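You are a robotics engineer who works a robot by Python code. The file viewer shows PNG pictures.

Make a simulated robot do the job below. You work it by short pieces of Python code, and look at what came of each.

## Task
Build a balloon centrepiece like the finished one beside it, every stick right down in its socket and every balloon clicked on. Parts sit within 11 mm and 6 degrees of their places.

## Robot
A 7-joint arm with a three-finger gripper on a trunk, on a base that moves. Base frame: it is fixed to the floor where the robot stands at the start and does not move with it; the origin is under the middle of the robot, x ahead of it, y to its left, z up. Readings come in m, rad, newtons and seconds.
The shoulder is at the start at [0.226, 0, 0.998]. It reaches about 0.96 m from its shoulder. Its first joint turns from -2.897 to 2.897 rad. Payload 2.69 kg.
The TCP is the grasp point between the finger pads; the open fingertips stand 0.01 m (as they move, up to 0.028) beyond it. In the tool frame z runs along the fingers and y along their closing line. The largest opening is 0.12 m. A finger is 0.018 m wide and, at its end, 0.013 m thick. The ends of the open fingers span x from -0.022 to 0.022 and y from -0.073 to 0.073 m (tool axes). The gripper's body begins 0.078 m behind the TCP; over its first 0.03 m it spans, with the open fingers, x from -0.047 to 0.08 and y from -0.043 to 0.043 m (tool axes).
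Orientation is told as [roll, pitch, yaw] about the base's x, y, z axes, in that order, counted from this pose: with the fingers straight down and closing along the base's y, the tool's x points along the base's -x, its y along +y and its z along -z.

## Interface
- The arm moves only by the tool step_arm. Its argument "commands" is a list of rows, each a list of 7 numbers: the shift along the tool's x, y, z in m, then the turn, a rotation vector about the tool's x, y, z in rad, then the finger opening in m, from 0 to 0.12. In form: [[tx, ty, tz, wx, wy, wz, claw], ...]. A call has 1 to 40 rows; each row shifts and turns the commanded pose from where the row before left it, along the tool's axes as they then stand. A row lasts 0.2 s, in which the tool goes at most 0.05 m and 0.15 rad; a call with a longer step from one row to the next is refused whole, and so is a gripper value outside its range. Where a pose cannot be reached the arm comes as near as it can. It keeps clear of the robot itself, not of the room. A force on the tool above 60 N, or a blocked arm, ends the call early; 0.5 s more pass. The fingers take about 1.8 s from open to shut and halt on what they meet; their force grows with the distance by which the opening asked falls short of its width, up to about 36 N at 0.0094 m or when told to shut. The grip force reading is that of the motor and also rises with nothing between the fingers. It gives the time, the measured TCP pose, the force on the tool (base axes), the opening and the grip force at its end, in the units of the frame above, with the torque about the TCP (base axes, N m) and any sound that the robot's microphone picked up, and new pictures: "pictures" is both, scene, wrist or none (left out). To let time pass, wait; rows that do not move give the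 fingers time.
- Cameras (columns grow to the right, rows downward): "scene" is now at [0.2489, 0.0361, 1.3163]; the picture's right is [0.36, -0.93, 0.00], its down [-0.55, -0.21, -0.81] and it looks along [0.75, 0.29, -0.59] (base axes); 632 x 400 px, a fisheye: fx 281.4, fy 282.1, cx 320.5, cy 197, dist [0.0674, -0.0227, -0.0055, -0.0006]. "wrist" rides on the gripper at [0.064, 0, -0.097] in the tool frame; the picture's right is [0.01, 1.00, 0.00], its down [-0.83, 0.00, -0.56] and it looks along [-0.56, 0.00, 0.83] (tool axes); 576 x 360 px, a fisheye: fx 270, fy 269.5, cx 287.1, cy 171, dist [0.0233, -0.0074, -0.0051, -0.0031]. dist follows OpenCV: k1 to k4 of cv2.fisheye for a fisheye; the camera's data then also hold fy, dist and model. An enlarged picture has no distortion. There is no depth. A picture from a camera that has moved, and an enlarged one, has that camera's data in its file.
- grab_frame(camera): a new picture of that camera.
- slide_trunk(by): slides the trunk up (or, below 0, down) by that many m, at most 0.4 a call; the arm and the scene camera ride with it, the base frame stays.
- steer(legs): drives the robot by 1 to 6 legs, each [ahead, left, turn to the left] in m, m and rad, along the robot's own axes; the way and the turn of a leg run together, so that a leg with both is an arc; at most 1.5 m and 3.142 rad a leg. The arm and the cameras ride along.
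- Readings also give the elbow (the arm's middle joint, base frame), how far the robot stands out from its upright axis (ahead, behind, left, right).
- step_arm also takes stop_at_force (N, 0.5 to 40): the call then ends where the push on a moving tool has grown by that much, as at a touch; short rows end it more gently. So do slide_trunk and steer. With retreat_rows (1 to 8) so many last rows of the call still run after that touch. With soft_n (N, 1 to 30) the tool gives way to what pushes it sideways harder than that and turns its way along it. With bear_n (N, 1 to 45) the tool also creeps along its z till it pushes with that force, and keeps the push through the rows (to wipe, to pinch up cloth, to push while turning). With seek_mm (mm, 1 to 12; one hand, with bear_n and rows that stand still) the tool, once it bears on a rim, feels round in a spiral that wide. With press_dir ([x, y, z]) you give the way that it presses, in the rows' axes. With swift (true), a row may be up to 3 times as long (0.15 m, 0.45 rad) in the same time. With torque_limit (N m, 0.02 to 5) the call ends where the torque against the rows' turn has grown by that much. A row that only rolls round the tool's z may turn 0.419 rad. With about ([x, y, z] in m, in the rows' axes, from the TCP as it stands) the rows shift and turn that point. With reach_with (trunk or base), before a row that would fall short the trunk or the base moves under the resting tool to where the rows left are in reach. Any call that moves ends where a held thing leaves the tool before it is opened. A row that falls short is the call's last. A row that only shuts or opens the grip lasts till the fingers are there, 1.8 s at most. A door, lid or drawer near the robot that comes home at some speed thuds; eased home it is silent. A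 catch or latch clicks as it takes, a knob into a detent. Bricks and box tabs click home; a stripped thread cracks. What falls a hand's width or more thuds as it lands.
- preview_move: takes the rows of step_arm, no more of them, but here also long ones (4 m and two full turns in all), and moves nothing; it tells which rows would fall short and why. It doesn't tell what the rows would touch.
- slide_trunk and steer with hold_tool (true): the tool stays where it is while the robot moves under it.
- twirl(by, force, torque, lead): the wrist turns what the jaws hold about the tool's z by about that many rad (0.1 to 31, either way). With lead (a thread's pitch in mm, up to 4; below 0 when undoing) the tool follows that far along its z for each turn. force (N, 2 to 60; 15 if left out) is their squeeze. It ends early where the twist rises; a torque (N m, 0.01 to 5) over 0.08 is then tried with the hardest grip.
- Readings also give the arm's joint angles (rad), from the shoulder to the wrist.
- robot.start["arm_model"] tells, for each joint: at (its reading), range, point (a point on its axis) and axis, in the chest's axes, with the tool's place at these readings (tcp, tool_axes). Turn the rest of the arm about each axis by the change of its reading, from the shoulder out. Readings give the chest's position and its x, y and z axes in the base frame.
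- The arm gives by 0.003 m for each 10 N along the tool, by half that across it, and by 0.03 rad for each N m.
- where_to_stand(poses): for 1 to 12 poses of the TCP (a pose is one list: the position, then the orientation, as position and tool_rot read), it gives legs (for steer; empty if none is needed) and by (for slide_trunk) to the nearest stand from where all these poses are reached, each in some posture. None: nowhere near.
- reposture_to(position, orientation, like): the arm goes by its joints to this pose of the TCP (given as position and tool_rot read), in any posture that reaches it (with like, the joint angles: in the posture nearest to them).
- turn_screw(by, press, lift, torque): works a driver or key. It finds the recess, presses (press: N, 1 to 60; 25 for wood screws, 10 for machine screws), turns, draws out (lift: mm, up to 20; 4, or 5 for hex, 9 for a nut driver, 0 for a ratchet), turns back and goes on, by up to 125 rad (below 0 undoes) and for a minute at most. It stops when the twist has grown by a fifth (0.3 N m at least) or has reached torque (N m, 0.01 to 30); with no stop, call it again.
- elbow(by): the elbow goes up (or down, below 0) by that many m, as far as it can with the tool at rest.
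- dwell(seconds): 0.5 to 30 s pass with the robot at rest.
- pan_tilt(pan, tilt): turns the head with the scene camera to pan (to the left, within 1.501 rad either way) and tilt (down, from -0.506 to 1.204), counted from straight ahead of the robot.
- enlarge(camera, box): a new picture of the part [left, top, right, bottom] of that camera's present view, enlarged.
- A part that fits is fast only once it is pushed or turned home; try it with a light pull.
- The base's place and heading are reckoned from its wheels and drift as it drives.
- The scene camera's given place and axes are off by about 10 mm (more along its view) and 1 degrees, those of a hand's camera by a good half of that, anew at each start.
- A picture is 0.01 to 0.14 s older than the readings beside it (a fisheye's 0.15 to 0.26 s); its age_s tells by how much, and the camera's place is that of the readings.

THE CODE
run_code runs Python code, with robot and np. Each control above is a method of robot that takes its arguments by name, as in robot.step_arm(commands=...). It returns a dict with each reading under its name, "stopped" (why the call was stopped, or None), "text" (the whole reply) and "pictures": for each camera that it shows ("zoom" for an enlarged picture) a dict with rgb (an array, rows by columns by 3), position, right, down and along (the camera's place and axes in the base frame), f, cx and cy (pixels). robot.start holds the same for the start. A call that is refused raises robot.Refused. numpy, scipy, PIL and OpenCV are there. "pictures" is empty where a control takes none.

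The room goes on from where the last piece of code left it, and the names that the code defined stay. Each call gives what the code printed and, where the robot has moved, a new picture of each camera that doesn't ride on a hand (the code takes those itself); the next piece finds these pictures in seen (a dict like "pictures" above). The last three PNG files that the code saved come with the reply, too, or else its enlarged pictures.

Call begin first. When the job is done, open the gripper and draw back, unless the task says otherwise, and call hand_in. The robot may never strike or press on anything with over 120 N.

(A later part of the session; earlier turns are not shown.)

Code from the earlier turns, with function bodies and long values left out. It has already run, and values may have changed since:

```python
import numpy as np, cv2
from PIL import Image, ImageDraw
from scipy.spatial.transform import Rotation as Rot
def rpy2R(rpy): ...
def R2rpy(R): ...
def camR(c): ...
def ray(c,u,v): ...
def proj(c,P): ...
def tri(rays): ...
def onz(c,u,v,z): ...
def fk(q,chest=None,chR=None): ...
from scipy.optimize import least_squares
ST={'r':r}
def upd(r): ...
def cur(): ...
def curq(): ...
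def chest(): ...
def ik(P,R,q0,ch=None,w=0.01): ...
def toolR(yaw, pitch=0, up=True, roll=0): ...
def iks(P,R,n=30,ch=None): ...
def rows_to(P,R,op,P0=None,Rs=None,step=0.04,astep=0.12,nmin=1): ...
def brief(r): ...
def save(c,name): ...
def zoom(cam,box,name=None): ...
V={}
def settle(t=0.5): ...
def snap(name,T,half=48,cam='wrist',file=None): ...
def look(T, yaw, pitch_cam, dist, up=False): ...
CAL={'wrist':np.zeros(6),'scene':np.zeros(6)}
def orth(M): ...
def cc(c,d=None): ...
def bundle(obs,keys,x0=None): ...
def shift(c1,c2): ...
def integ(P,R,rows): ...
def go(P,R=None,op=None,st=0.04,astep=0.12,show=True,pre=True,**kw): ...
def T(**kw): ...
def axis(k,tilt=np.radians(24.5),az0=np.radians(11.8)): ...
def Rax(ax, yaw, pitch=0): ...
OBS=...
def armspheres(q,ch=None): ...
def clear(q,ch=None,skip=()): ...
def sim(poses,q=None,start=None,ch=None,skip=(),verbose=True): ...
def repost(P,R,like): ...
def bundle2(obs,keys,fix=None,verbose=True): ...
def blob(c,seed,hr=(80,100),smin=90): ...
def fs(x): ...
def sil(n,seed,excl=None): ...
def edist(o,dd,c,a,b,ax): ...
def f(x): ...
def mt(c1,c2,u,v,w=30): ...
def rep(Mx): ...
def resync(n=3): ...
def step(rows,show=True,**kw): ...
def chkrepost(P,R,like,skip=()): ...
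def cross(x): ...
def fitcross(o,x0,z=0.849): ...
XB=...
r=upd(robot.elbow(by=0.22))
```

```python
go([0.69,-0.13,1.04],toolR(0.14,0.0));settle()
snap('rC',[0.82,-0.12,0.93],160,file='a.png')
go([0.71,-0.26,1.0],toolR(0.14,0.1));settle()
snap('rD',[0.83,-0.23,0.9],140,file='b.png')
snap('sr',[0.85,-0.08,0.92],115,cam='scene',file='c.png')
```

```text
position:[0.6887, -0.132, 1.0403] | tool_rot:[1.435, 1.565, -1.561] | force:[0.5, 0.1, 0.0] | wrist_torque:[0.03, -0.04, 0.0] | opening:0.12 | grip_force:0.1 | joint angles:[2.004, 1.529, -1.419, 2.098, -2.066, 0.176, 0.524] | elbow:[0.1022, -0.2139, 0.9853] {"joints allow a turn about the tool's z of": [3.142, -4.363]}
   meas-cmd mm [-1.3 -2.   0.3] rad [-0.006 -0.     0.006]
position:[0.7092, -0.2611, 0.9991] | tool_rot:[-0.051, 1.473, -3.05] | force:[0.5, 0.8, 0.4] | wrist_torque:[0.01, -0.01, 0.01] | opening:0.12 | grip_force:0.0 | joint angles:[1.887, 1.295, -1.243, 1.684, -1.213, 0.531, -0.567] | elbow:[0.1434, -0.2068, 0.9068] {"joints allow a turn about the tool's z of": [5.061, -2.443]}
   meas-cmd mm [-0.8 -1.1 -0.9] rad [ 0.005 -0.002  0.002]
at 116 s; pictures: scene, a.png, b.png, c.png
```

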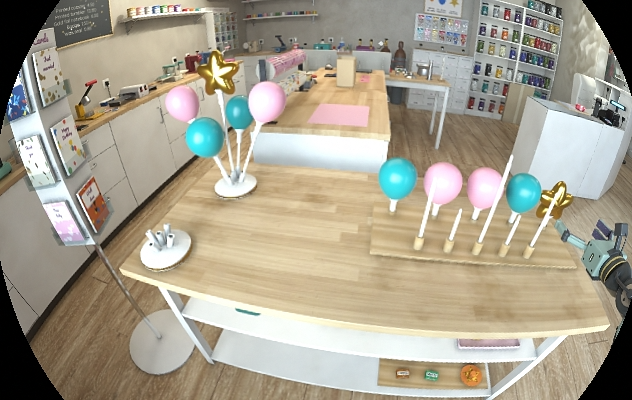

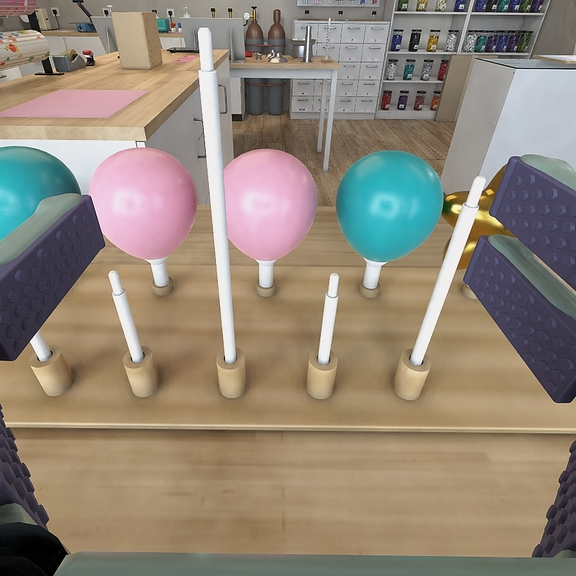

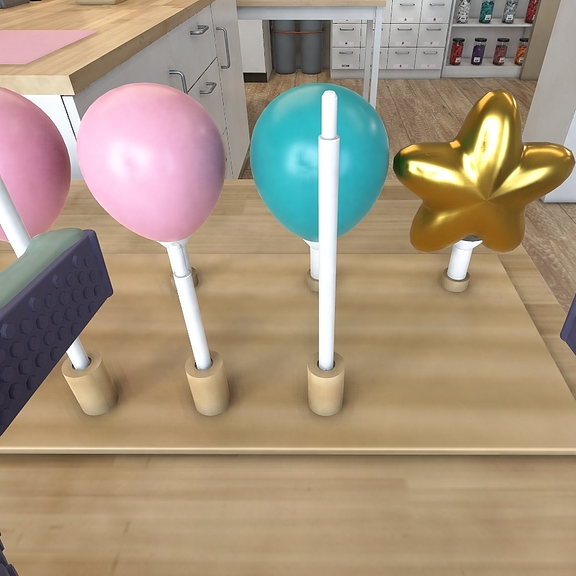

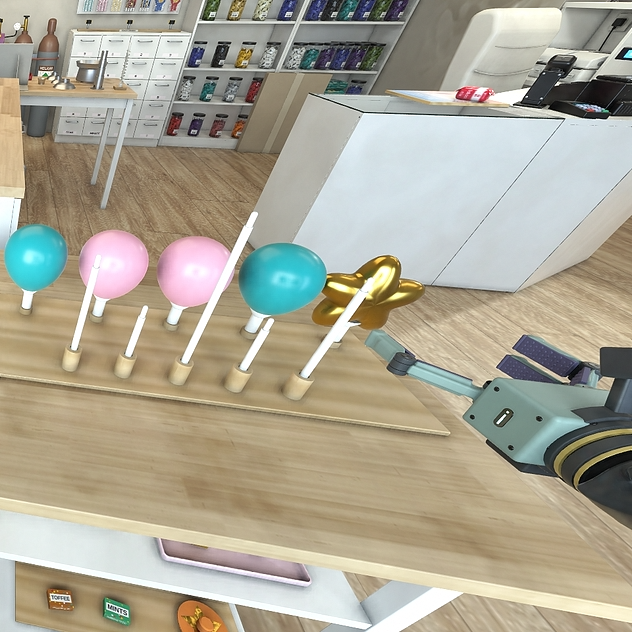

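```python
ro={'rA':dict(m0=(216,339),s0=(266,107),t0=(274,66),m1=(343,336),c0=(109,238)),
'rB':dict(m0=(191,331),s0=(139,105),t0=(129,65),m1=(316,333),s1=(318,243),t1=(320,219),m2=(440,334),m3=(564,335),c0=(151,241),c1=(291,241),c2=(431,241)),
'rC':dict(m0=(45,356),m1=(137,356),s1=(119,291),t1=(113,276),m2=(230,358),m3=(323,359),s3=(331,295),m4=(416,360),s4=(470,205),t4=(479,183),c1=(162,285),c2=(266,286)),
'rD':dict(m2=(82,364),m3=(204,363),s3=(182,275),m4=(326,364),s4=(329,138),t4=(329,98))}
rk=sorted({k for o in ro.values() for k in o})
_,RK=bundle2(ro,rk,fix=CAL['wrist'])
for k in rk: print(k,RK[k])
def onvert(c,u,v,xy):
    o,dd=ray(c,u,v);t=((np.array(xy)-o[:2])@dd[:2])/(dd[:2]@dd[:2]);return o+dd*t
print('long shoulder',onvert(cc('rC'),207,70,RK['m2'][:2]),'tip',onvert(cc('rC'),205,34,RK['m2'][:2]))
print('holder foot front',onvert(cc('rB'),315,386,RK['m1'][:2]-[0.012,0.002]))
print('c3',onz(cc('rC'),370,287,RK['c2'][2]),'c4',onz(cc('rD'),456,276,RK['c2'][2]))
```

```text
cal [-0.0055  0.0018  0.0114  0.0006 -0.0077 -0.0053] sd [0.     0.     0.     0.     0.     0.     0.0033 0.0015 0.0028] rms px 0.44245121527059905
[[ 0.1 -0.3 -0.1  0.1  0.4 -1.2]
 [-0.3 -0.1  0.2  0.2 -1.1 -0. ]
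 [ 0.3  0.1 -0.1  0.6  1.4 -0.7]
 [-0.1  0.2 -0.1 -1.1 -0.8 -0. ]]
c0 [0.9114 0.1853 0.8034]
c1 [0.9377 0.0543 0.7966]
c2 [ 0.9531 -0.0801  0.8005]
m0 [0.7857 0.0967 0.8309]
m1 [0.7978 0.0133 0.8307]
m2 [ 0.8105 -0.0706  0.8295]
m3 [ 0.8228 -0.1543  0.8296]
m4 [ 0.8342 -0.2381  0.8305]
s0 [0.7861 0.0966 0.9873]
s1 [0.7999 0.0138 0.9067]
s3 [ 0.8237 -0.1538  0.9056]
s4 [ 0.8359 -0.2382  0.9864]
t0 [0.7861 0.097  1.0046]
t1 [0.7971 0.0128 0.9251]
t4 [ 0.8342 -0.238   1.0043]
long shoulder [ 0.8104 -0.0701  1.0676] tip [ 0.8105 -0.0706  1.0845]
holder foot front [0.7859 0.0105 0.7865]
c3 [ 0.9698 -0.2111  0.8005] c4 [ 0.9934 -0.345   0.8005]
at 116 s; pictures: none, as the robot has not moved
```

```python
SX={i:(RK['m%d'%i][:2]*2+(RK.get('s%d'%i,RK['m%d'%i])[:2]+RK.get('t%d'%i,RK['m%d'%i])[:2])/2)/3 for i in range(5)}
SH={0:0.987,1:0.906,2:1.0676,3:0.906,4:0.987}
for k in list(OBS):
    if k.startswith(('stk','bal')): del OBS[k]
for i in range(5):
    for j,z in enumerate(np.arange(0.8,SH[i]+0.025,0.015)): OBS['stk%d_%d'%(i,j)]=([*SX[i],z],0.012 if z<0.835 else 0.006)
    OBS['bal%d'%i]=([0.914+0.0195*i,0.185-0.132*i,0.915],0.06 if i<4 else 0.075)
ZG=0.008
def pickpose(i,zg,yaw,pitch):
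    R=toolR(yaw,pitch);return np.array([*SX[i],zg])-ZG*R[:,2],R
Pk,Rk=pickpose(0,0.92,0.45,0.0)
Ppre=Pk-0.06*Rk[:,2]
qt,w=chkrepost(Ppre+[0,0,0.03],Rk,[1.4,1.7,-1.6,2.3,0.4,-0.8,-1.7])
sim([(Ppre,Rk),(Pk,Rk),(Pk+[0,0,0.06],Rk),(Ppre+[0,0,0.08],Rk)],q=qt,start=(Ppre+[0,0,0.03],Rk),skip=('stk0',))
```

```text
repost [ 1.74  1.41 -1.62  2.21  0.15 -0.17 -1.89] 3.16260779104938e-05 (0.057, 'fing-stk0_10')
q [ 1.75  1.34 -1.67  2.19  0.1  -0.15 -1.93] elb [ 0.19 -0.21  0.91] clear (0.067, 'fing-stk1_8') err 0.0000 jump 0.07
q [ 1.57  1.32 -1.63  2.07  0.1  -0.2  -1.92] elb [ 0.26 -0.2   0.9 ] clear (0.04, 'fing-stk1_8') err 0.0000 jump 0.09
q [ 1.55  1.47 -1.55  2.09  0.2  -0.23 -1.86] elb [ 0.26 -0.21  0.96] clear (0.046, 'fing-stk1_8') err 0.0000 jump 0.08
q [ 1.73  1.53 -1.54  2.22  0.25 -0.18 -1.83] elb [ 0.2  -0.22  0.98] clear (0.074, 'fing-stk1_8') err 0.0000 jump 0.09
at 116 s; pictures: none, as the robot has not moved
```

```python
def mark(c,pts,file,col=(255,0,0),lines=()):
    im=Image.fromarray(c['rgb']);dr=ImageDraw.Draw(im);k=cc(c)
    for P in pts:
        u,v=proj(k,P);dr.line([u-5,v,u+5,v],fill=col);dr.line([u,v-5,u,v+5],fill=col)
    for A,B in lines: dr.line([*proj(k,A),*proj(k,B)],fill=(0,200,0))
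    im.save(file)
Pk,Rk=pickpose(0,0.92,0.1,0.0)
Ppre=Pk-0.06*Rk[:,2]
go([0.66,-0.2,1.02],toolR(0.14,0.1),op=0.04,show=False)
qt,w=chkrepost(Ppre+[-0.01,0,0.04],Rk,[1.4,1.7,-1.6,2.3,0.4,-0.8,-1.7])
assert w[0]>0.04
repost(Ppre+[-0.01,0,0.04],Rk,qt)
go(Ppre,Rk);settle()
c=snap('t',Pk,110)
mark(c,[[*SX[0],0.83],[*SX[0],0.92],[*SX[0],0.987]],'a.png')
```

```text
repost [ 1.62  1.42 -1.64  2.44 -0.09 -0.86 -1.67] 2.8891051860010547e-05 (0.064, 'fing-stk0_12')
code46:13: UserWarning: Gimbal lock detected. Setting third angle to zero since it is not possible to uniquely determine all angles.
  repost(Ppre+[-0.01,0,0.04],Rk,qt)
position:[0.7082, 0.0896, 0.9603] | tool_rot:[2.844, 1.569, -0.199] | force:[0.0, -0.6, 0.2] | wrist_torque:[-0.02, 0.01, -0.02] | opening:0.0394 | grip_force:0.1 | joint angles:[1.599, 1.574, -1.758, 2.435, -0.243, -0.892, -1.412] | elbow:[0.248, -0.2107, 1.0067] {}
   meas-cmd [ 0.  -0.3  0.3] [-0.    -0.002 -0.001]
position:[0.717, 0.0898, 0.9203] | tool_rot:[3.007, 1.568, -0.037] | force:[0.7, 0.4, 0.2] | wrist_torque:[0.02, -0.01, 0.0] | opening:0.0394 | grip_force:0.1 | joint angles:[1.578, 1.482, -1.847, 2.381, -0.372, -0.878, -1.407] | elbow:[0.254, -0.2052, 0.9739] {"joints allow a turn about the tool's z of": [6.283, -1.396]}
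   meas-cmd mm [-1.2 -0.1  0.3] rad [-0.    -0.003 -0.002]
at 121 s; pictures: scene, a.png
```

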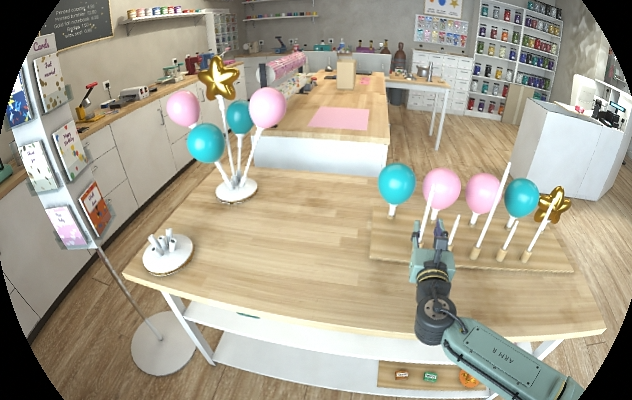

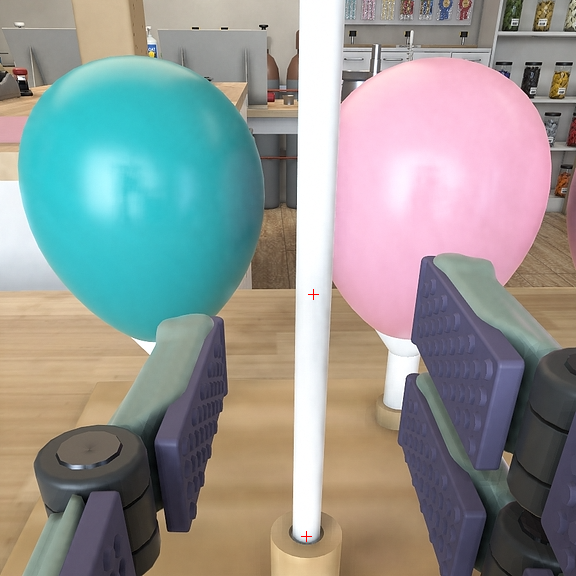

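```python
import warnings; warnings.filterwarnings('ignore')
def mini(r): print(r['stopped'] or 'ok','F',r.get('mean force',r['force']),'T',r['wrist_torque'],'P',r['position'],'op',r['opening'],'grip',r['grip_force'],{k:v for k,v in r.items() if any(w in k for w in('sound','heard','micro','felt','seek','reach'))})
r=go(Pk,Rk,st=0.01,stop_at_force=3,show=False);mini(r)
assert not r['stopped']
r=step([[0,0,0,0,0,0,0.0]],show=False);r=settle();mini(r)
r=go(Pk+[0,0,0.055],st=0.01,stop_at_force=8,show=False);mini(r)
settle()
P,R=cur()
c=snap('t',P+R@[-0.08,0,ZG],90);mark(c,[P+R@[-x,0,ZG] for x in (0,0.05,0.09,0.12,0.13,0.14)],'a.png')
c=snap('ts',P+R@[-0.05,0,ZG],45,cam='scene',file='b.png')
```

```text
ok F [-0.4, -0.1, -1.0] T [-0.01, 0.02, 0.02] P [0.7789, 0.0964, 0.9198] op 0.0394 grip 0.2 {}
ok F [0.07, -0.1, 0.32] T [0.02, 0.02, 0.01] P [0.7787, 0.0964, 0.92] op 0.0093 grip 36.1 {}
ok F [0.4, -0.7, 0.2] T [-0.04, 0.04, 0.02] P [0.7786, 0.0951, 0.9746] op 0.0093 grip 36.0 {}
at 129 s; pictures: scene, a.png, b.png
```

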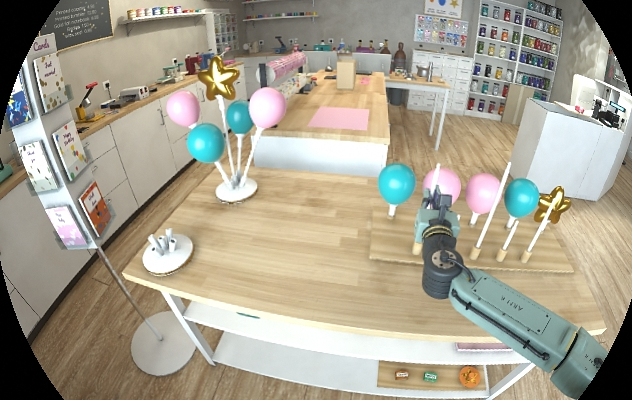

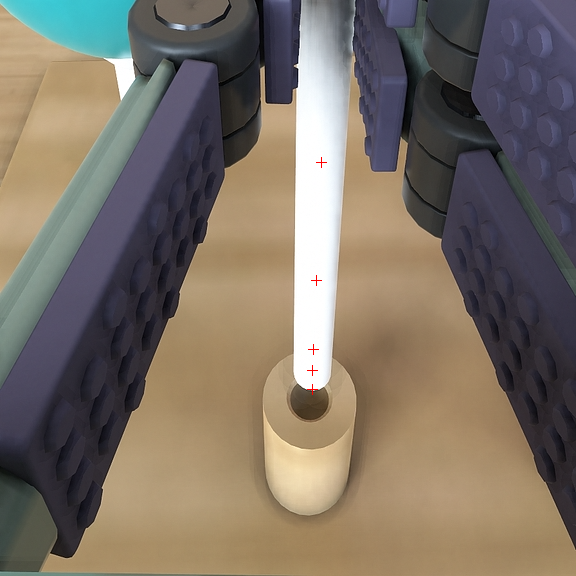

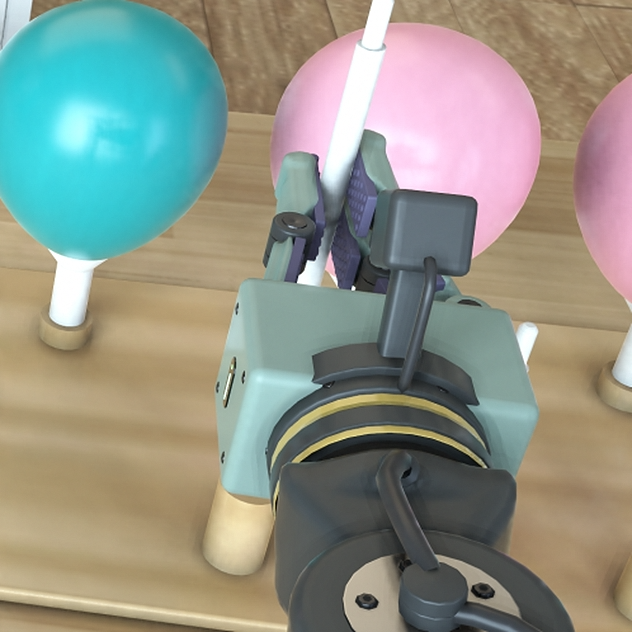

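```python
TILT=np.radians(24.3)
def sockax(k): return axis(k,TILT,XB[3])
def placepose(k,h,yaw,pitch,lb,off=np.zeros(3)):
    a=sockax(k);R=Rax(a,yaw,pitch);return cross(XB)[k]+off+a*(h+lb)-ZG*R[:,2],R
for k in list(OBS):
    if k.startswith('stk0_') and OBS[k][0][2]>0.835: del OBS[k]
W=[(np.array([0.73,0.11,1.03]),toolR(0.1,0.0)),(np.array([0.68,0.35,1.05]),toolR(0.8,0.1)),(np.array([0.58,0.62,1.05]),toolR(1.5,0.3))]
PL=placepose('L',0.04,XB[3]+np.pi/2,0,0.13)
print(PL[0]);sim(W+[PL,placepose('L',-0.035,XB[3]+np.pi/2,0,0.13)])
```

```text
[0.522  0.8648 1.0043]
q [ 1.51  1.73 -1.58  2.4   0.01 -0.92 -1.42] elb [ 0.28 -0.2   1.07] clear (0.1, 'fing-stk1_8') err 0.0000 jump 0.09
q [ 1.22  1.86 -1.51  2.32  0.16 -0.43 -1.42] elb [ 0.37 -0.14  1.12] clear (0.158, 'fing-stk1_8') err 0.0000 jump 0.08
q [ 0.54  2.13 -1.7   1.89  0.28  0.11 -1.38] elb [0.47 0.06 1.2 ] clear (0.141, 'fing-mF') err 0.0000 jump 0.11
q [-0.32  2.06 -2.16  1.12  0.21  0.42 -1.2 ] elb [0.45 0.31 1.17] clear (0.034, 'fing-card1') err 0.0000 jump 0.16
q [-0.2   1.96 -2.08  1.28  0.19  0.31 -1.34] elb [0.48 0.29 1.13] clear (0.049, 'fing-card1') err 0.0000 jump 0.08
at 129 s; pictures: none, as the robot has not moved
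```

```python
def crop(n,box,s,file):
    im=Image.fromarray(V[n]['rgb']).crop(box);im=im.resize((im.width*s,im.height*s),Image.LANCZOS);im.save(file)
crop('bF_f',(200,0,360,140),4,'a.png');crop('f0_f',(140,0,300,140),4,'b.png');crop('mC_f',(100,0,260,220),3,'c.png')
```

```text
at 129 s; pictures: a.png, b.png, c.png
```

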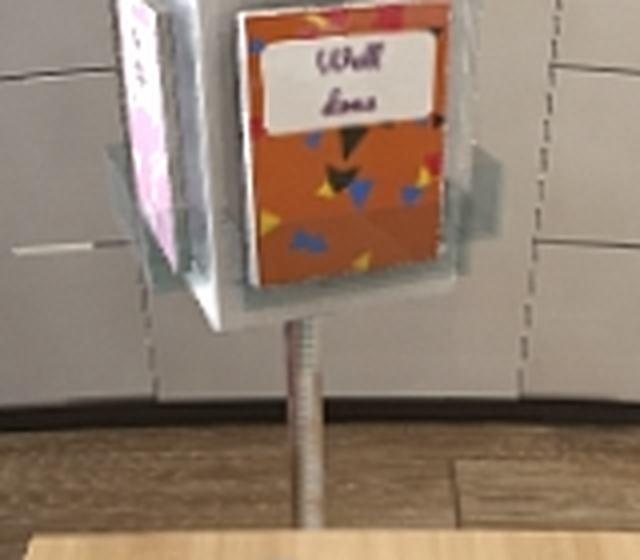

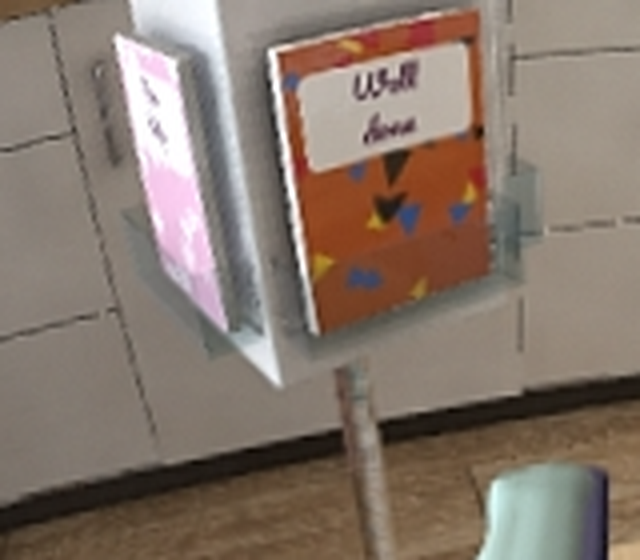

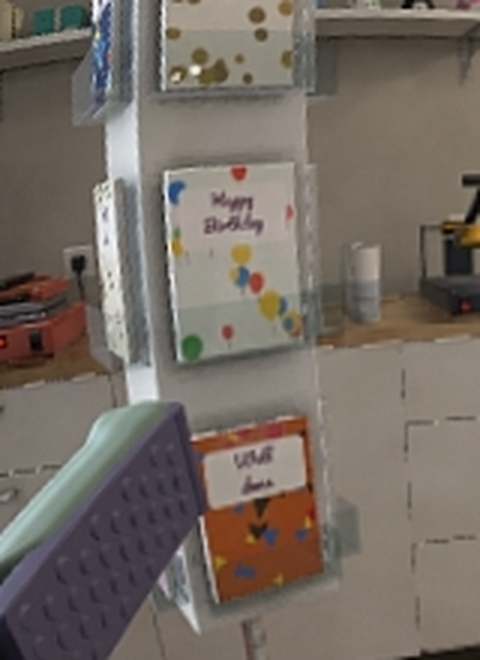

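```python
def up(p,box,s): return (box[0]+(p[0]+0.5)/s-0.5,box[1]+(p[1]+0.5)/s-0.5)
for a,b,c_ in [((260,285),(320,333),(220,602)),((440,256),(490,274),(326,571)),((448,4),(479,10),(303,416)),((218,332),(280,388),(200,635))]:
    print(T(bF_f=up(a,(200,0),4),f0_f=up(b,(140,0),4),mC_f=up(c_,(100,0),3)))
for P,R in W: go(P,R,show=False)
brief(settle())
c=snap('t',XB[:3],90,file='a.png');mark(c,cross(XB).values(),'a.png');save(V['t_f'],'b.png')
```

```text
(array([0.481 , 1.0646, 0.8004]), [0.0007, 0.0004, 0.0006])
(array([0.5763, 1.1258, 0.795 ]), [0.0016, 0.001, 0.0007])
(array([0.5751, 1.0925, 0.9584]), [0.0024, 0.0005, 0.0023])
(array([0.4521, 1.0753, 0.7622]), [0.0003, 0.0004, 0.0006])
position:[0.5814, 0.6205, 1.0505] | tool_rot:[0.009, 1.27, -1.633] | force:[-0.8, -0.3, -0.3] | wrist_torque:[0.0, -0.02, 0.0] | opening:0.0093 | grip_force:35.7 | joint angles:[0.539, 2.15, -1.693, 1.883, 0.262, 0.126, -1.339] | elbow:[0.4661, 0.0559, 1.2003] {'mean force': [-0.23, 0.12, -0.44]}
at 134 s; pictures: scene, a.png, b.png
```

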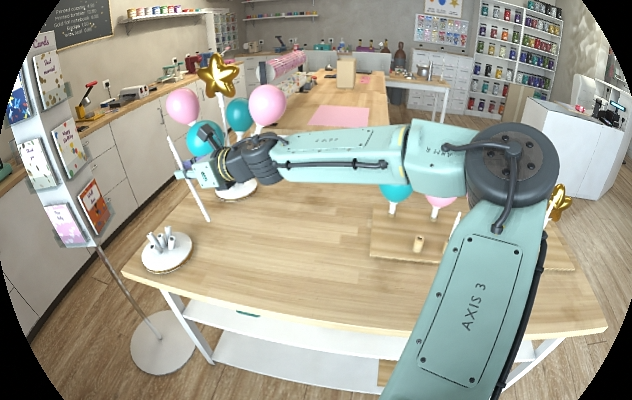

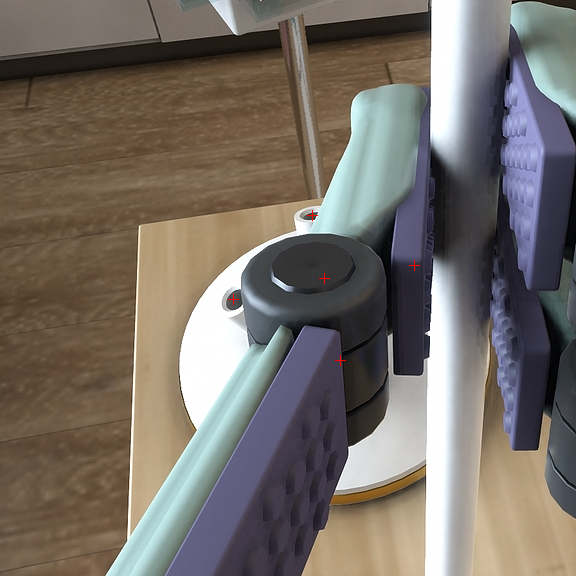

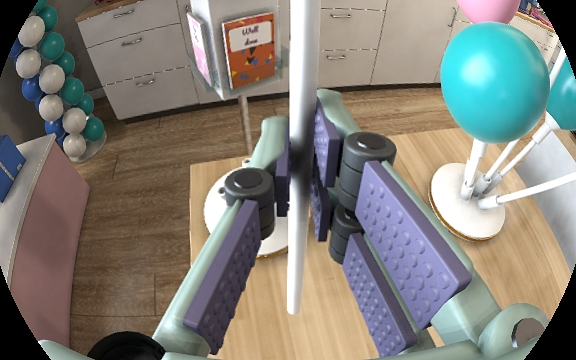

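```python
OBS['card1']=([0.49,1.15,1.0],0.125);OBS['card2']=([0.49,1.15,1.2],0.125)
go([0.42,0.70,1.02],toolR(1.75,0.3),show=False);settle()
c=snap('dA',XB[:3],60);mark(c,cross(XB).values(),'a.png')
c=snap('dAs',XB[:3]+[-0.04,0,0.03],45,cam='scene');mark(c,cross(XB).values(),'c.png')
go([0.45,0.81,1.02],toolR(1.6,0.35),show=False);settle()
c=snap('dB',XB[:3],70);mark(c,cross(XB).values(),'b.png')
```

```text
at 138 s; pictures: scene, a.png, c.png, b.png
```

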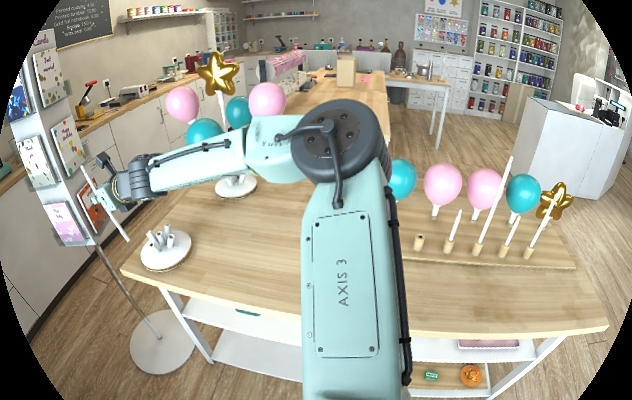

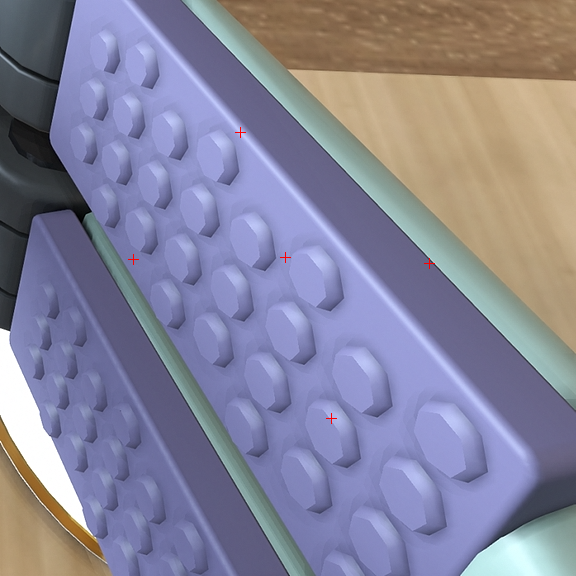

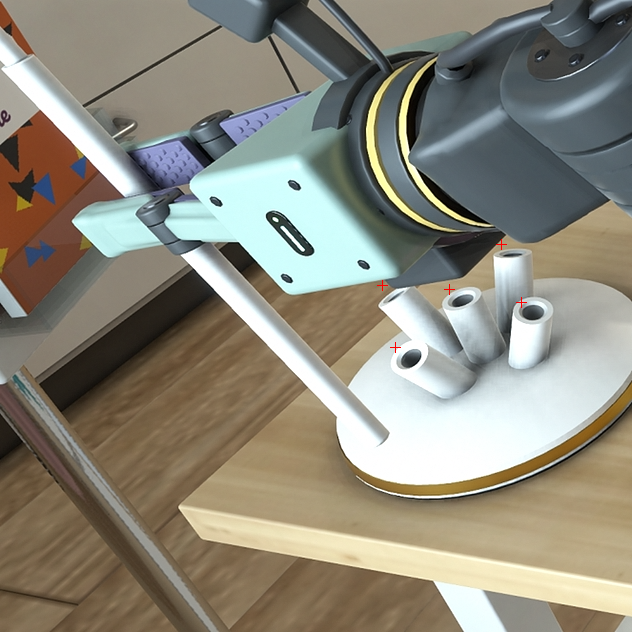

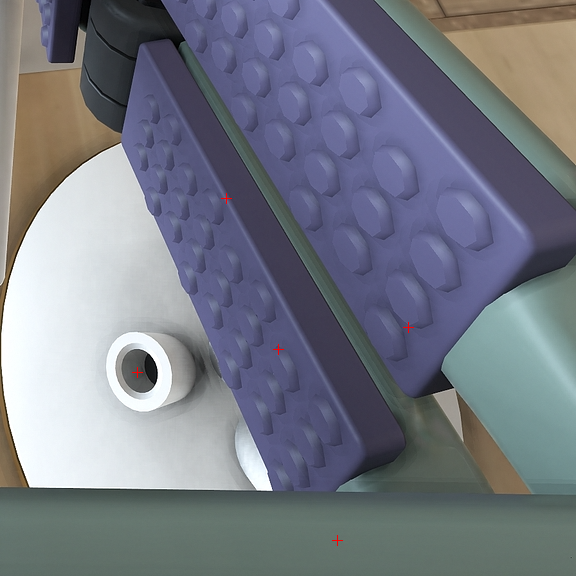

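```python
YW=XB[3]+np.pi/2
go(*placepose('L',0.05,YW,0,0.13),show=False)
go(*placepose('L',0.012,YW,0,0.13),st=0.01,stop_at_force=3);settle()
def hoverviews(k,lb,pitch=0,half=45):
    P,R=cur();a=R@np.array([np.cos(pitch),0,-np.sin(pitch)]);b=P+ZG*R[:,2]-lb*a
    Mx=cross(XB)
    c=snap('hw',Mx[k],half);mark(c,[*Mx.values(),b],'a.png')
    print('wrist pred',{q:proj(cc(c),Mx[q]).round(0) for q in Mx},'foot',proj(cc(c),b).round(0))
    c=snap('hs',Mx[k],26,cam='scene');mark(c,[*Mx.values(),b],'b.png')
    print('scene pred',{q:proj(cc(c),Mx[q]).round(0) for q in Mx},'foot',proj(cc(c),b).round(0))
hoverviews('L',0.13)
```

```text
Traceback (most recent call last):
  File "code52", line 3, in <module>
    go(*placepose('L',0.05,YW,0,0.13),show=False)
    ~~^^^^^^^^^^^^^^^^^^^^^^^^^^^^^^^^^^^^^^^^^^^
  File "code14", line 25, in go
    if not t.startswith('every row'): raise RuntimeError(t)
                                      ^^^^^^^^^^^^^^^^^^^^^
RuntimeError: would fall short: row 2, 3 (row 2: joint 7 at its end (1 is at the shoulder); short by 0.022 m and 0.052 rad; another posture of the arm reaches the last pose; with reach_with the robot looks for a place from which the rows are in reach)
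at 138 s; pictures: scene
```

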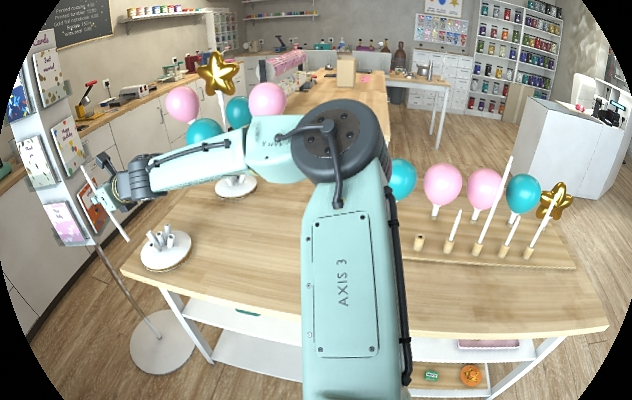

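```python
print(curq(),ST['r']['elbow'])
Ph,Rh=placepose('L',0.07,YW,0,0.13)
for like in ([-0.1,1.8,-1.9,1.25,0.1,0.4,-1.4],):
    qt,w=chkrepost(Ph,Rh,like)
    q0=curq()
    for t in np.linspace(0,1,9):
        p,R,_=fk(q0+(qt-q0)*t,*chest());print(p,p+R@[-0.13,0,ZG],p+R@[0.09,0,ZG])
```

```text
[-0.065  2.159 -1.878  1.66   1.089 -0.084 -2.049] [0.467, 0.2395, 1.1888]
repost [-0.36  2.08 -2.13  1.03  0.07  0.49 -1.04] 3.413715031954047e-05 (0.122, 'body-mF')
[0.4522 0.8096 1.0213] [0.4537 0.7733 0.8962] [0.4508 0.8474 1.1033]
[0.4624 0.8256 1.0351] [0.4634 0.7958 0.9084] [0.4612 0.8592 1.119 ]
[0.4708 0.839  1.0454] [0.4717 0.8136 0.9177] [0.4692 0.8697 1.1304]
[0.4778 0.8502 1.0519] [0.4791 0.8269 0.9237] [0.4755 0.8794 1.1373]
[0.4842 0.8594 1.0544] [0.4864 0.8358 0.9263] [0.481  0.8887 1.1398]
[0.4908 0.8666 1.0531] [0.4942 0.8405 0.9255] [0.4865 0.8976 1.1379]
[0.4985 0.872  1.0484] [0.5035 0.8412 0.922 ] [0.4929 0.906  1.1319]
[0.508  0.8755 1.041 ] [0.5145 0.8381 0.9164] [0.5012 0.9138 1.1225]
[0.5198 0.8769 1.0316] [0.5278 0.8315 0.9099] [0.5121 0.9206 1.1104]
at 138 s; pictures: none, as the robot has not moved
```

```python
def hoverviews(k,lb,pitch=0,half=45):
    P,R=cur();a=R@np.array([np.cos(pitch),0,-np.sin(pitch)]);b=P+ZG*R[:,2]-lb*a
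    Mx=cross(XB)
    c=snap('hw',Mx[k],half);mark(c,[*Mx.values(),b],'a.png')
    print('wrist pred',{q:proj(cc(c),Mx[q]).round(0) for q in Mx},'foot',proj(cc(c),b).round(0))
    c=snap('hs',Mx[k],26,cam='scene');mark(c,[*Mx.values(),b],'b.png')
    print('scene pred',{q:proj(cc(c),Mx[q]).round(0) for q in Mx},'foot',proj(cc(c),b).round(0))
# head camera: fit its mount error on known points
sobs=[('dAs',cross(XB)[k],p) for k,p in dict(C=(462,298),F=(411,359),K=(513,254),L=(398,296),R=(534,311)).items()]
sobs+=[('sr',[*SX[i],0.83],p) for i,p in enumerate([(73,350),(128,356),(184,363),(242,369),(303,377)])]+[('sr',[*SX[2],1.0845],(254,215))]
s=least_squares(lambda d:np.r_[np.concatenate([(proj(cc(n,d),P)-p)/1.5 for n,P,p in sobs]),d[:3]/0.01,d[3:]/0.017],np.zeros(6),x_scale=0.001)
CAL['scene']=s.x;print(s.x,s.fun.round(1))
repost(Ph,Rh,qt)
go(*placepose('L',0.012,YW,0,0.13),st=0.01,stop_at_force=3);settle()
hoverviews('L',0.13)
```

```text
[-0.0011 -0.0037 -0.0055 -0.0011 -0.0019  0.0073] [ 0.5  1.  -0.3 -0.9  0.6  0.1 -0.8 -0.4 -0.1  0.4  0.3 -0.6 -0.3 -0.3 -0.1 -0.5  0.3  0.2  0.4  0.  -0.3  0.7 -0.1 -0.4 -0.5 -0.1 -0.1  0.4]
Traceback (most recent call last):
  File "code54", line 14, in <module>
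    repost(Ph,Rh,qt)
    ~~~~~~^^^^^^^^^^
  File "code20", line 3, in repost
    r=upd(robot.reposture_to(position=[float(v) for v in P],orientation=[float(v) for v in R2rpy(R)],like=[float(v) for v in like]))
          ~~~~~~~~~~~~~~~~~~^^^^^^^^^^^^^^^^^^^^^^^^^^^^^^^^^^^^^^^^^^^^^^^^^^^^^^^^^^^^^^^^^^^^^^^^^^^^^^^^^^^^^^^^^^^^^^^^^^^^^^^
Refused: it found no way there; nothing moved
at 138 s; pictures: scene
```

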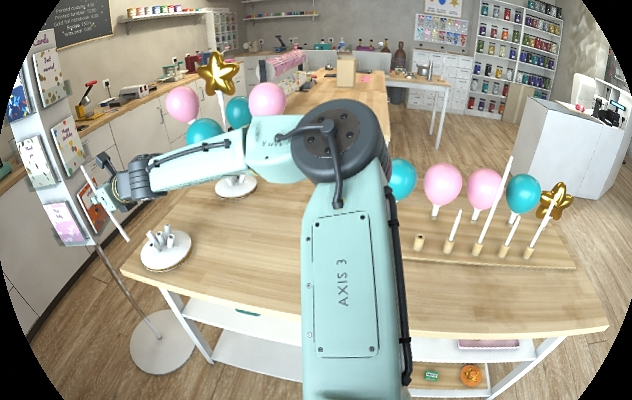

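```python
def jrows(qt,P,R,n=12,op=None):
    # rows along a joint-space line to qt, corrected to start at the commanded pose and end at P,R
    if op is None: op=ST['op']
    q0=curq();ch=chest();P0,Rs=ST['cmd']
    p0,r0,_=fk(q0,*ch);p1,r1,_=fk(qt,*ch)
    e0,e1=P0-p0,P-p1;w0=Rot.from_matrix(Rs@r0.T).as_rotvec();w1=Rot.from_matrix(R@r1.T).as_rotvec()
    rows=[];Pc,Rc=P0,Rs
    for t in np.linspace(0,1,n+1)[1:]:
        p,r_,_=fk(q0+(qt-q0)*t,*ch);p=p+e0*(1-t)+e1*t;r_=Rot.from_rotvec(w0*(1-t)+w1*t).as_matrix()@r_
        rows+=rows_to(p,r_,op,Pc,Rc,step=0.045,astep=0.14);Pc,Rc=p,r_
    return rows
for like in ([-0.1,1.8,-1.9,1.25,0.1,0.4,-1.4],[-0.36,2.08,-2.13,1.03,0.6,0.49,-1.6]):
    qt,w=chkrepost(Ph,Rh,like)
    rows=jrows(qt,Ph,Rh);print(len(rows),robot.preview_move(commands=rows)['text'])
```

```text
repost [-0.36  2.08 -2.13  1.03  0.07  0.49 -1.04] 3.413715031954047e-05 (0.122, 'body-mF')
12 every row is in reach
repost [-0.44  2.16 -2.36  1.03  0.45  0.51 -1.25] 2.428904366690126e-05 (0.122, 'fore-mF')
12 every row is in reach
at 138 s; pictures: scene
```

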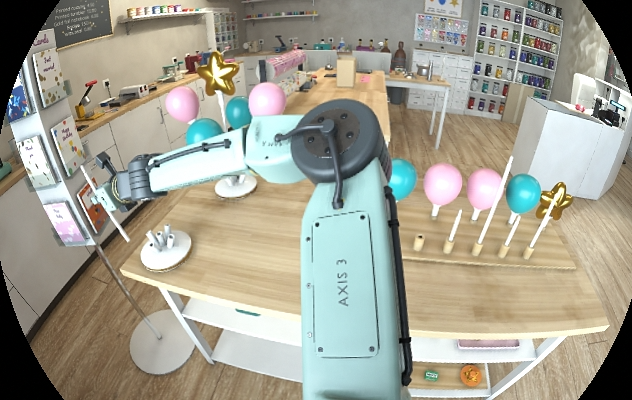

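```python
qt,w=chkrepost(Ph,Rh,[-0.1,1.8,-1.9,1.25,0.1,0.4,-1.4])
step(jrows(qt,Ph,Rh))
go(*placepose('L',0.012,YW,0,0.13),st=0.01,stop_at_force=3);settle()
hoverviews('L',0.13)
```

```text
repost [-0.36  2.08 -2.13  1.03  0.07  0.49 -1.04] 3.413715031954047e-05 (0.122, 'body-mF')
position:[0.521, 0.8778, 1.0327] | tool_rot:[0.004, 1.143, -1.396] | force:[0.2, 0.3, -0.2] | wrist_torque:[-0.01, 0.01, 0.01] | opening:0.0093 | grip_force:35.8 | joint angles:[-0.447, 2.168, -2.377, 1.018, 0.452, 0.527, -1.244] | elbow:[0.42, 0.3337, 1.1785] {"joints allow a turn about the tool's z of": [4.189, -2.443]}
   meas-cmd mm [1.2 0.8 1. ] rad [-0.003 -0.002 -0.003]
position:[0.5235, 0.8526, 0.9785] | tool_rot:[0.002, 1.144, -1.398] | force:[-0.8, -0.3, 0.3] | wrist_torque:[0.0, 0.0, -0.01] | opening:0.0093 | grip_force:35.8 | joint angles:[-0.284, 2.066, -2.157, 1.182, 0.243, 0.398, -1.244] | elbow:[0.4584, 0.303, 1.1486] {"joints allow a turn about the tool's z of": [4.538, -2.443]}
   meas-cmd mm [-0.5 -0.9 -0.3] rad [-0.002 -0.001 -0.003]
wrist pred {'C': array([335., 662.]), 'K': array([652., 660.]), 'L': array([332., 290.]), 'F': array([ 16., 654.]), 'R': array([ 336., 1134.])} foot [330. 255.]
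scene pred {'C': array([489., 331.]), 'K': array([581., 249.]), 'L': array([370., 324.]), 'F': array([395., 436.]), 'R': array([617., 353.])} foot [343. 296.]
at 144 s; pictures: scene, a.png, b.png
```

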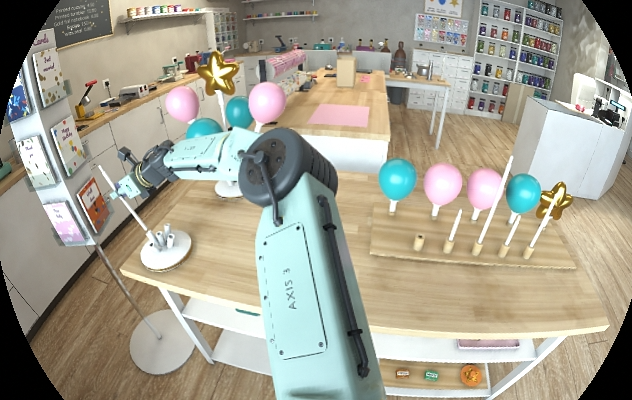

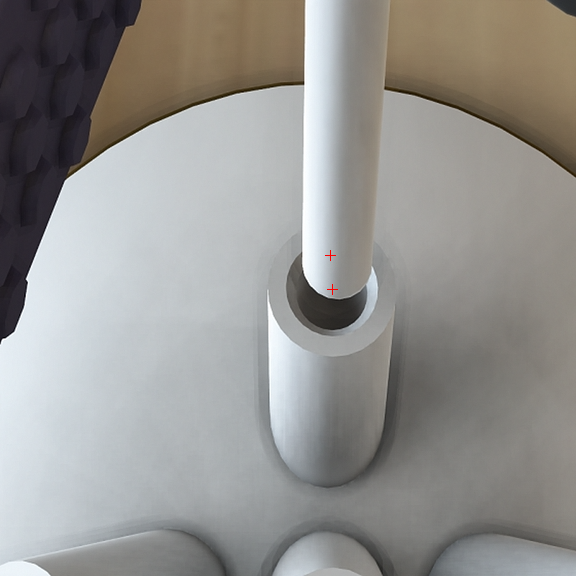

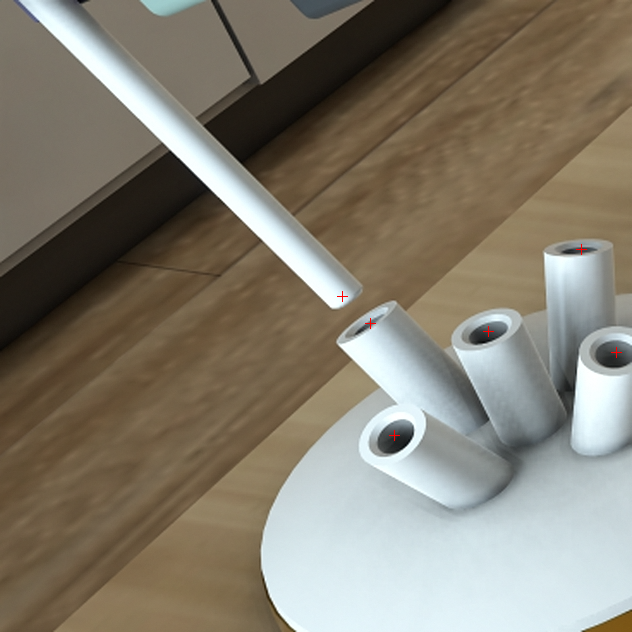

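```python
def relsolve(P0,ax,**views):
    # views: name=(pixel of moving point, pixel of target); returns moving-target in base frame
    A=[];b=[]
    for n,(pf,pm) in views.items():
        c=cc(n);o,dd=ray(c,*pm);Q=o+dd*np.linalg.norm(P0-o)
        w=1.0 if V[n]['cam']=='wrist' else 1.0
        A.append((c,Q,np.array(pf,float),w))
    s=least_squares(lambda x:np.concatenate([(proj(c,Q+x)-pf)*w for c,Q,pf,w in A]),np.zeros(3),x_scale=0.001)
    x=s.x;h=x@ax;lat=x-h*ax;R=ST['cmd'][1]
    print('height mm %.1f'%(h*1000),'lateral mm (base)',(lat*1000).round(1),'tool',(R.T@lat*1000).round(1),'res',s.fun.round(1))
    return h,lat
h_,lat=relsolve(cross(XB)['L'],sockax('L'),hw=((337,266),(331,296)),hs=((348,299),(367,323)))
```

```text
height mm 9.2 lateral mm (base) [ 0.8 -0.2  0.1] tool [-0.   0.7 -0.3] res [ 0.3  0.2 -0.6  0.3]
at 144 s; pictures: none, as the robot has not moved
```

```python
def feed(a,h0,depths,fs=6,fmax=12,st=0.002):
    # move along -a; depth counted from the mouth; returns the last depth
    P0=ST['cmd'][0].copy()
    for dpt in depths:
        r=go(P0-a*(h0+dpt),st=st,stop_at_force=fs,show=False,pre=False);r2=settle()
        F=np.array(r2['mean force']);R=ST['cmd'][1]
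        dm=(P0-np.array(r2['position']))@a-h0
        print('aim %.1f got %.1f'%(dpt*1000,dm*1000),'STOP' if r['stopped'] else '','Fax %.1f'%(F@a),'Flat(tool)',(R.T@(F-a*(F@a))).round(1),'T',(R.T@np.array(r2['wrist_torque'])).round(2),extra(r),extra(r2))
        if r['stopped'] or F@a>fmax: break
    return dm
def extra(r):
    known={'stopped','position','tool_rot','force','wrist_torque','opening','grip_force','joint angles','elbow','text','pictures','time','trunk travel left (down, up)','robot x, y, heading','stands out','chest position','chest axes','head pan, tilt','mean force',"joints allow a turn about the tool's z of"}
    e={k:v for k,v in r.items() if k not in known and not k.startswith('stopped in')}
    return e if e else ''
go(ST['cmd'][0]-lat,show=False)
a=sockax('L');Pm=ST['cmd'][0]-a*h_
feed(a,h_,[0.004,0.012,0.022,0.030,0.040])
c=snap('hs',cross(XB)['L']+a*0.03,40,cam='scene',file='b.png')
```

```text
aim 4.0 got 3.1  Fax -0.5 Flat(tool) [-0.  -0.1  0.7] T [0.03 0.06 0.02]  
aim 12.0 got 11.5  Fax -0.0 Flat(tool) [-0.  -0.5  0.6] T [-0.02  0.06  0.08]  
aim 22.0 got 21.2  Fax 0.0 Flat(tool) [-0.  -0.8  0.5] T [-0.02  0.04  0.1 ]  
aim 30.0 got 29.5  Fax -0.1 Flat(tool) [-0.  -0.3  0.4] T [0.   0.06 0.05]  
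aim 40.0 got 32.6 STOP Fax 1.1 Flat(tool) [-0.  -0.5  1. ] T [-0.01  0.1   0.03]
at 155 s; pictures: scene, b.png
```

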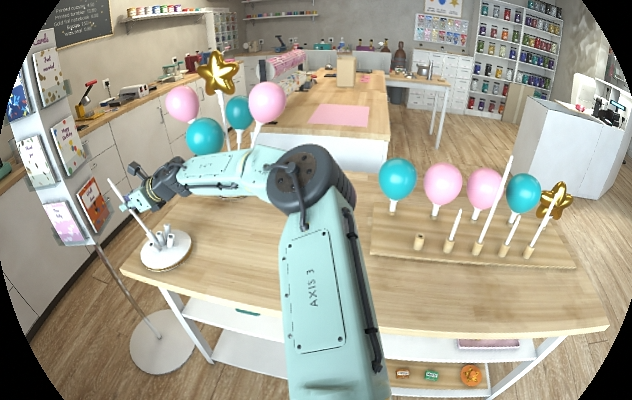

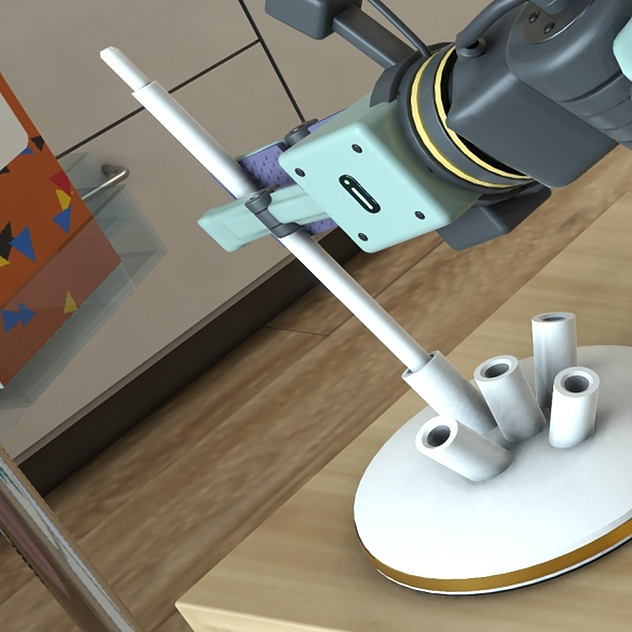

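```python
def press(a,Pm,fmax=15,inc=0.001,nmax=8):
    for i in range(nmax):
        r=go(ST['cmd'][0]-a*inc,show=False,pre=False);r2=settle()
        F=np.array(r2['mean force']);R=ST['cmd'][1]
        print('cmd %.1f got %.1f Fax %.1f'%((Pm-ST['cmd'][0])@a*1000,(Pm-np.array(r2['position']))@a*1000,F@a),'Flat',(R.T@(F-a*(F@a))).round(1),r['stopped'] or '',extra(r),extra(r2))
        if F@a>fmax or r['stopped'] or extra(r): break
press(a,Pm,14)
```

```text
cmd 33.6 got 32.7 Fax 3.0 Flat [-0.   0.1  0.3]   
cmd 34.6 got 32.7 Fax 5.4 Flat [-0.  -0.1  0.7]   
cmd 35.6 got 32.7 Fax 7.0 Flat [-0.   0.2  0.6]   
cmd 36.6 got 33.9 Fax 8.9 Flat [-0.  -0.2  1.4]   
cmd 37.6 got 34.0 Fax 10.4 Flat [-0.  -0.   1.3]   
cmd 38.6 got 34.0 Fax 11.6 Flat [-0.   0.3  1. ]   
cmd 39.6 got 34.0 Fax 13.7 Flat [-0.   0.6  0.2]   
cmd 40.6 got 32.7 Fax 15.2 Flat [-0.   0.6  1.5]
at 161 s; pictures: scene
```

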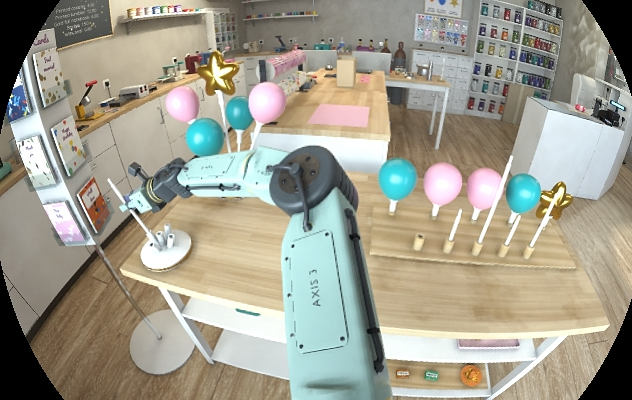

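```python
def at(a,Pm,dp):
    P=ST['cmd'][0];P=P-a*((P-Pm)@a+dp)
    r=go(P,st=0.002,show=False,pre=False);r2=settle();F=np.array(r2['mean force'])
    print('cmd %.1f got %.1f Fax %.1f'%(dp*1000,(Pm-np.array(r2['position']))@a*1000,F@a),extra(r),extra(r2));return F@a
at(a,Pm,0.033);at(a,Pm,0.031);at(a,Pm,0.036);at(a,Pm,0.0335)
r=step([[0,0,0,0,0,0,0.035]],show=False);mini(r)
P,R=ST['cmd']
go(P-0.05*R[:,2],st=0.015,show=False);settle()
c=snap('hw',cross(XB)['L']+a*0.1,130);mark(c,[cross(XB)['L']+a*t for t in(0,0.1,0.167)],'a.png')
c=snap('hs',cross(XB)['L']+a*0.08,45,cam='scene');mark(c,[cross(XB)['L']+a*t for t in(0,0.1,0.167)],'b.png')
```

```text
cmd 33.0 got 33.1 Fax 2.7  
cmd 31.0 got 32.4 Fax -0.4  
cmd 36.0 got 33.2 Fax 7.6  
cmd 33.5 got 33.2 Fax 3.9  
ok F [0.39, 0.41, 0.98] T [0.0, 0.01, 0.0] P [0.5264, 0.8358, 0.9384] op 0.0347 grip 0.2 {}
at 169 s; pictures: scene, a.png, b.png
```

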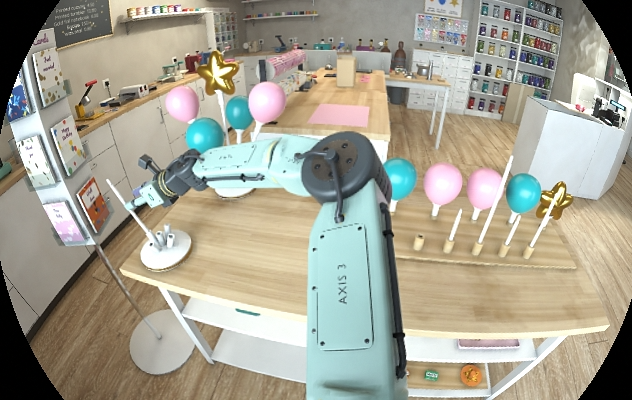

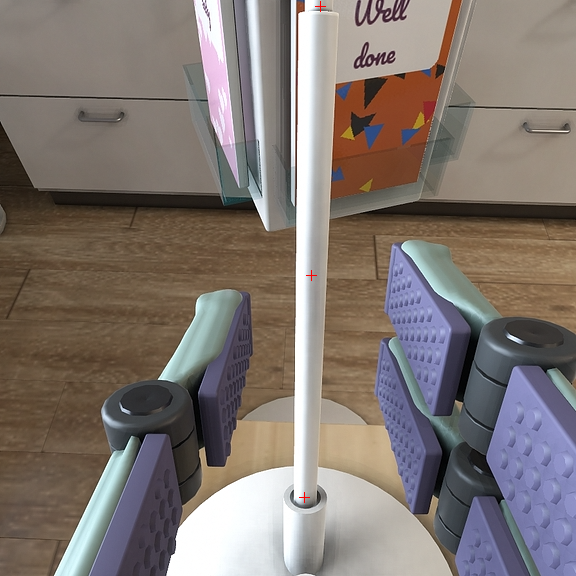

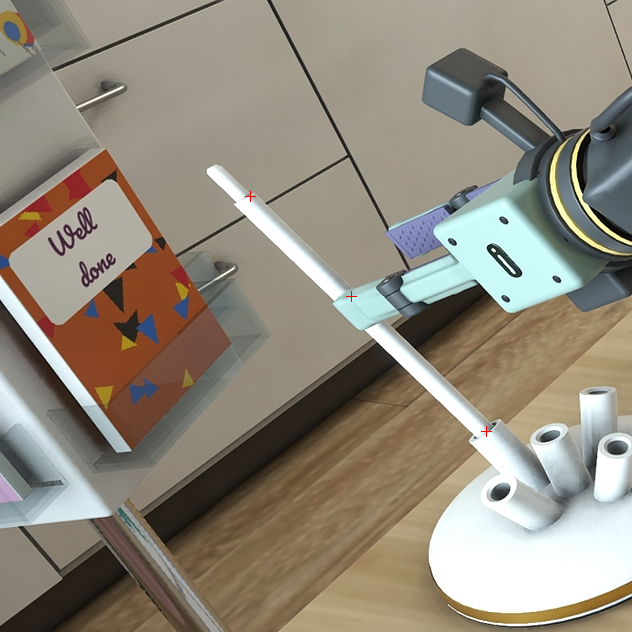

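```python
def addstick(k,length,tilt=np.radians(25.3)):
    a=axis(k,tilt,XB[3])
    for j,t in enumerate(np.arange(0,length+0.025,0.015)): OBS['my%s_%d'%(k,j)]=(cross(XB)[k]+a*t,0.006)
def rmstick(i):
    for k in list(OBS):
        if k.startswith('stk%d_'%i) and OBS[k][0][2]>0.835: del OBS[k]
addstick('L',0.167)
for k in 'CFKLR': OBS['sock'+k]=(cross(XB)[k]-[0,0,0.005],0.012)
Pk,Rk=pickpose(2,0.93,0.75,0.15);Ppre=Pk-0.06*Rk[:,2]
back=[(np.array([0.55,0.68,1.03]),toolR(1.8,0.35)),(np.array([0.68,0.40,1.06]),toolR(1.5,0.25)),(np.array([0.72,0.12,1.06]),toolR(1.1,0.2)),(Ppre+[-0.03,0,0.06],Rk),(Ppre,Rk),(Pk,Rk)]
sim(back)
```

```text
q [ 0.31  2.06 -1.75  1.62  0.07  0.45 -1.27] elb [0.49 0.12 1.16] clear (0.081, 'fing-myL_7') err 0.0000 jump 0.09
q [ 1.01  1.98 -1.58  1.79  0.09  0.62 -1.38] elb [ 0.41 -0.09  1.14] clear (0.131, 'fing-mF') err 0.0000 jump 0.11
q [ 1.53  1.9  -1.56  1.77  0.09  0.73 -1.43] elb [ 0.27 -0.19  1.11] clear (0.109, 'body-stk2_19') err 0.0000 jump 0.09
q [ 1.72  1.74 -1.66  1.52  0.04  0.83 -1.53] elb [ 0.21 -0.21  1.06] clear (0.061, 'fing-stk2_15') err 0.0000 jump 0.06
q [ 1.63  1.64 -1.71  1.42  0.01  0.82 -1.61] elb [ 0.24 -0.21  1.02] clear (0.048, 'fing-stk3_8') err 0.0000 jump 0.05
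q [ 1.52  1.63 -1.72  1.4   0.01  0.73 -1.6 ] elb [ 0.28 -0.2   1.01] clear (-0.003, 'fing-stk2_9') err 0.0000 jump 0.06
at 169 s; pictures: none, as the robot has not moved
```

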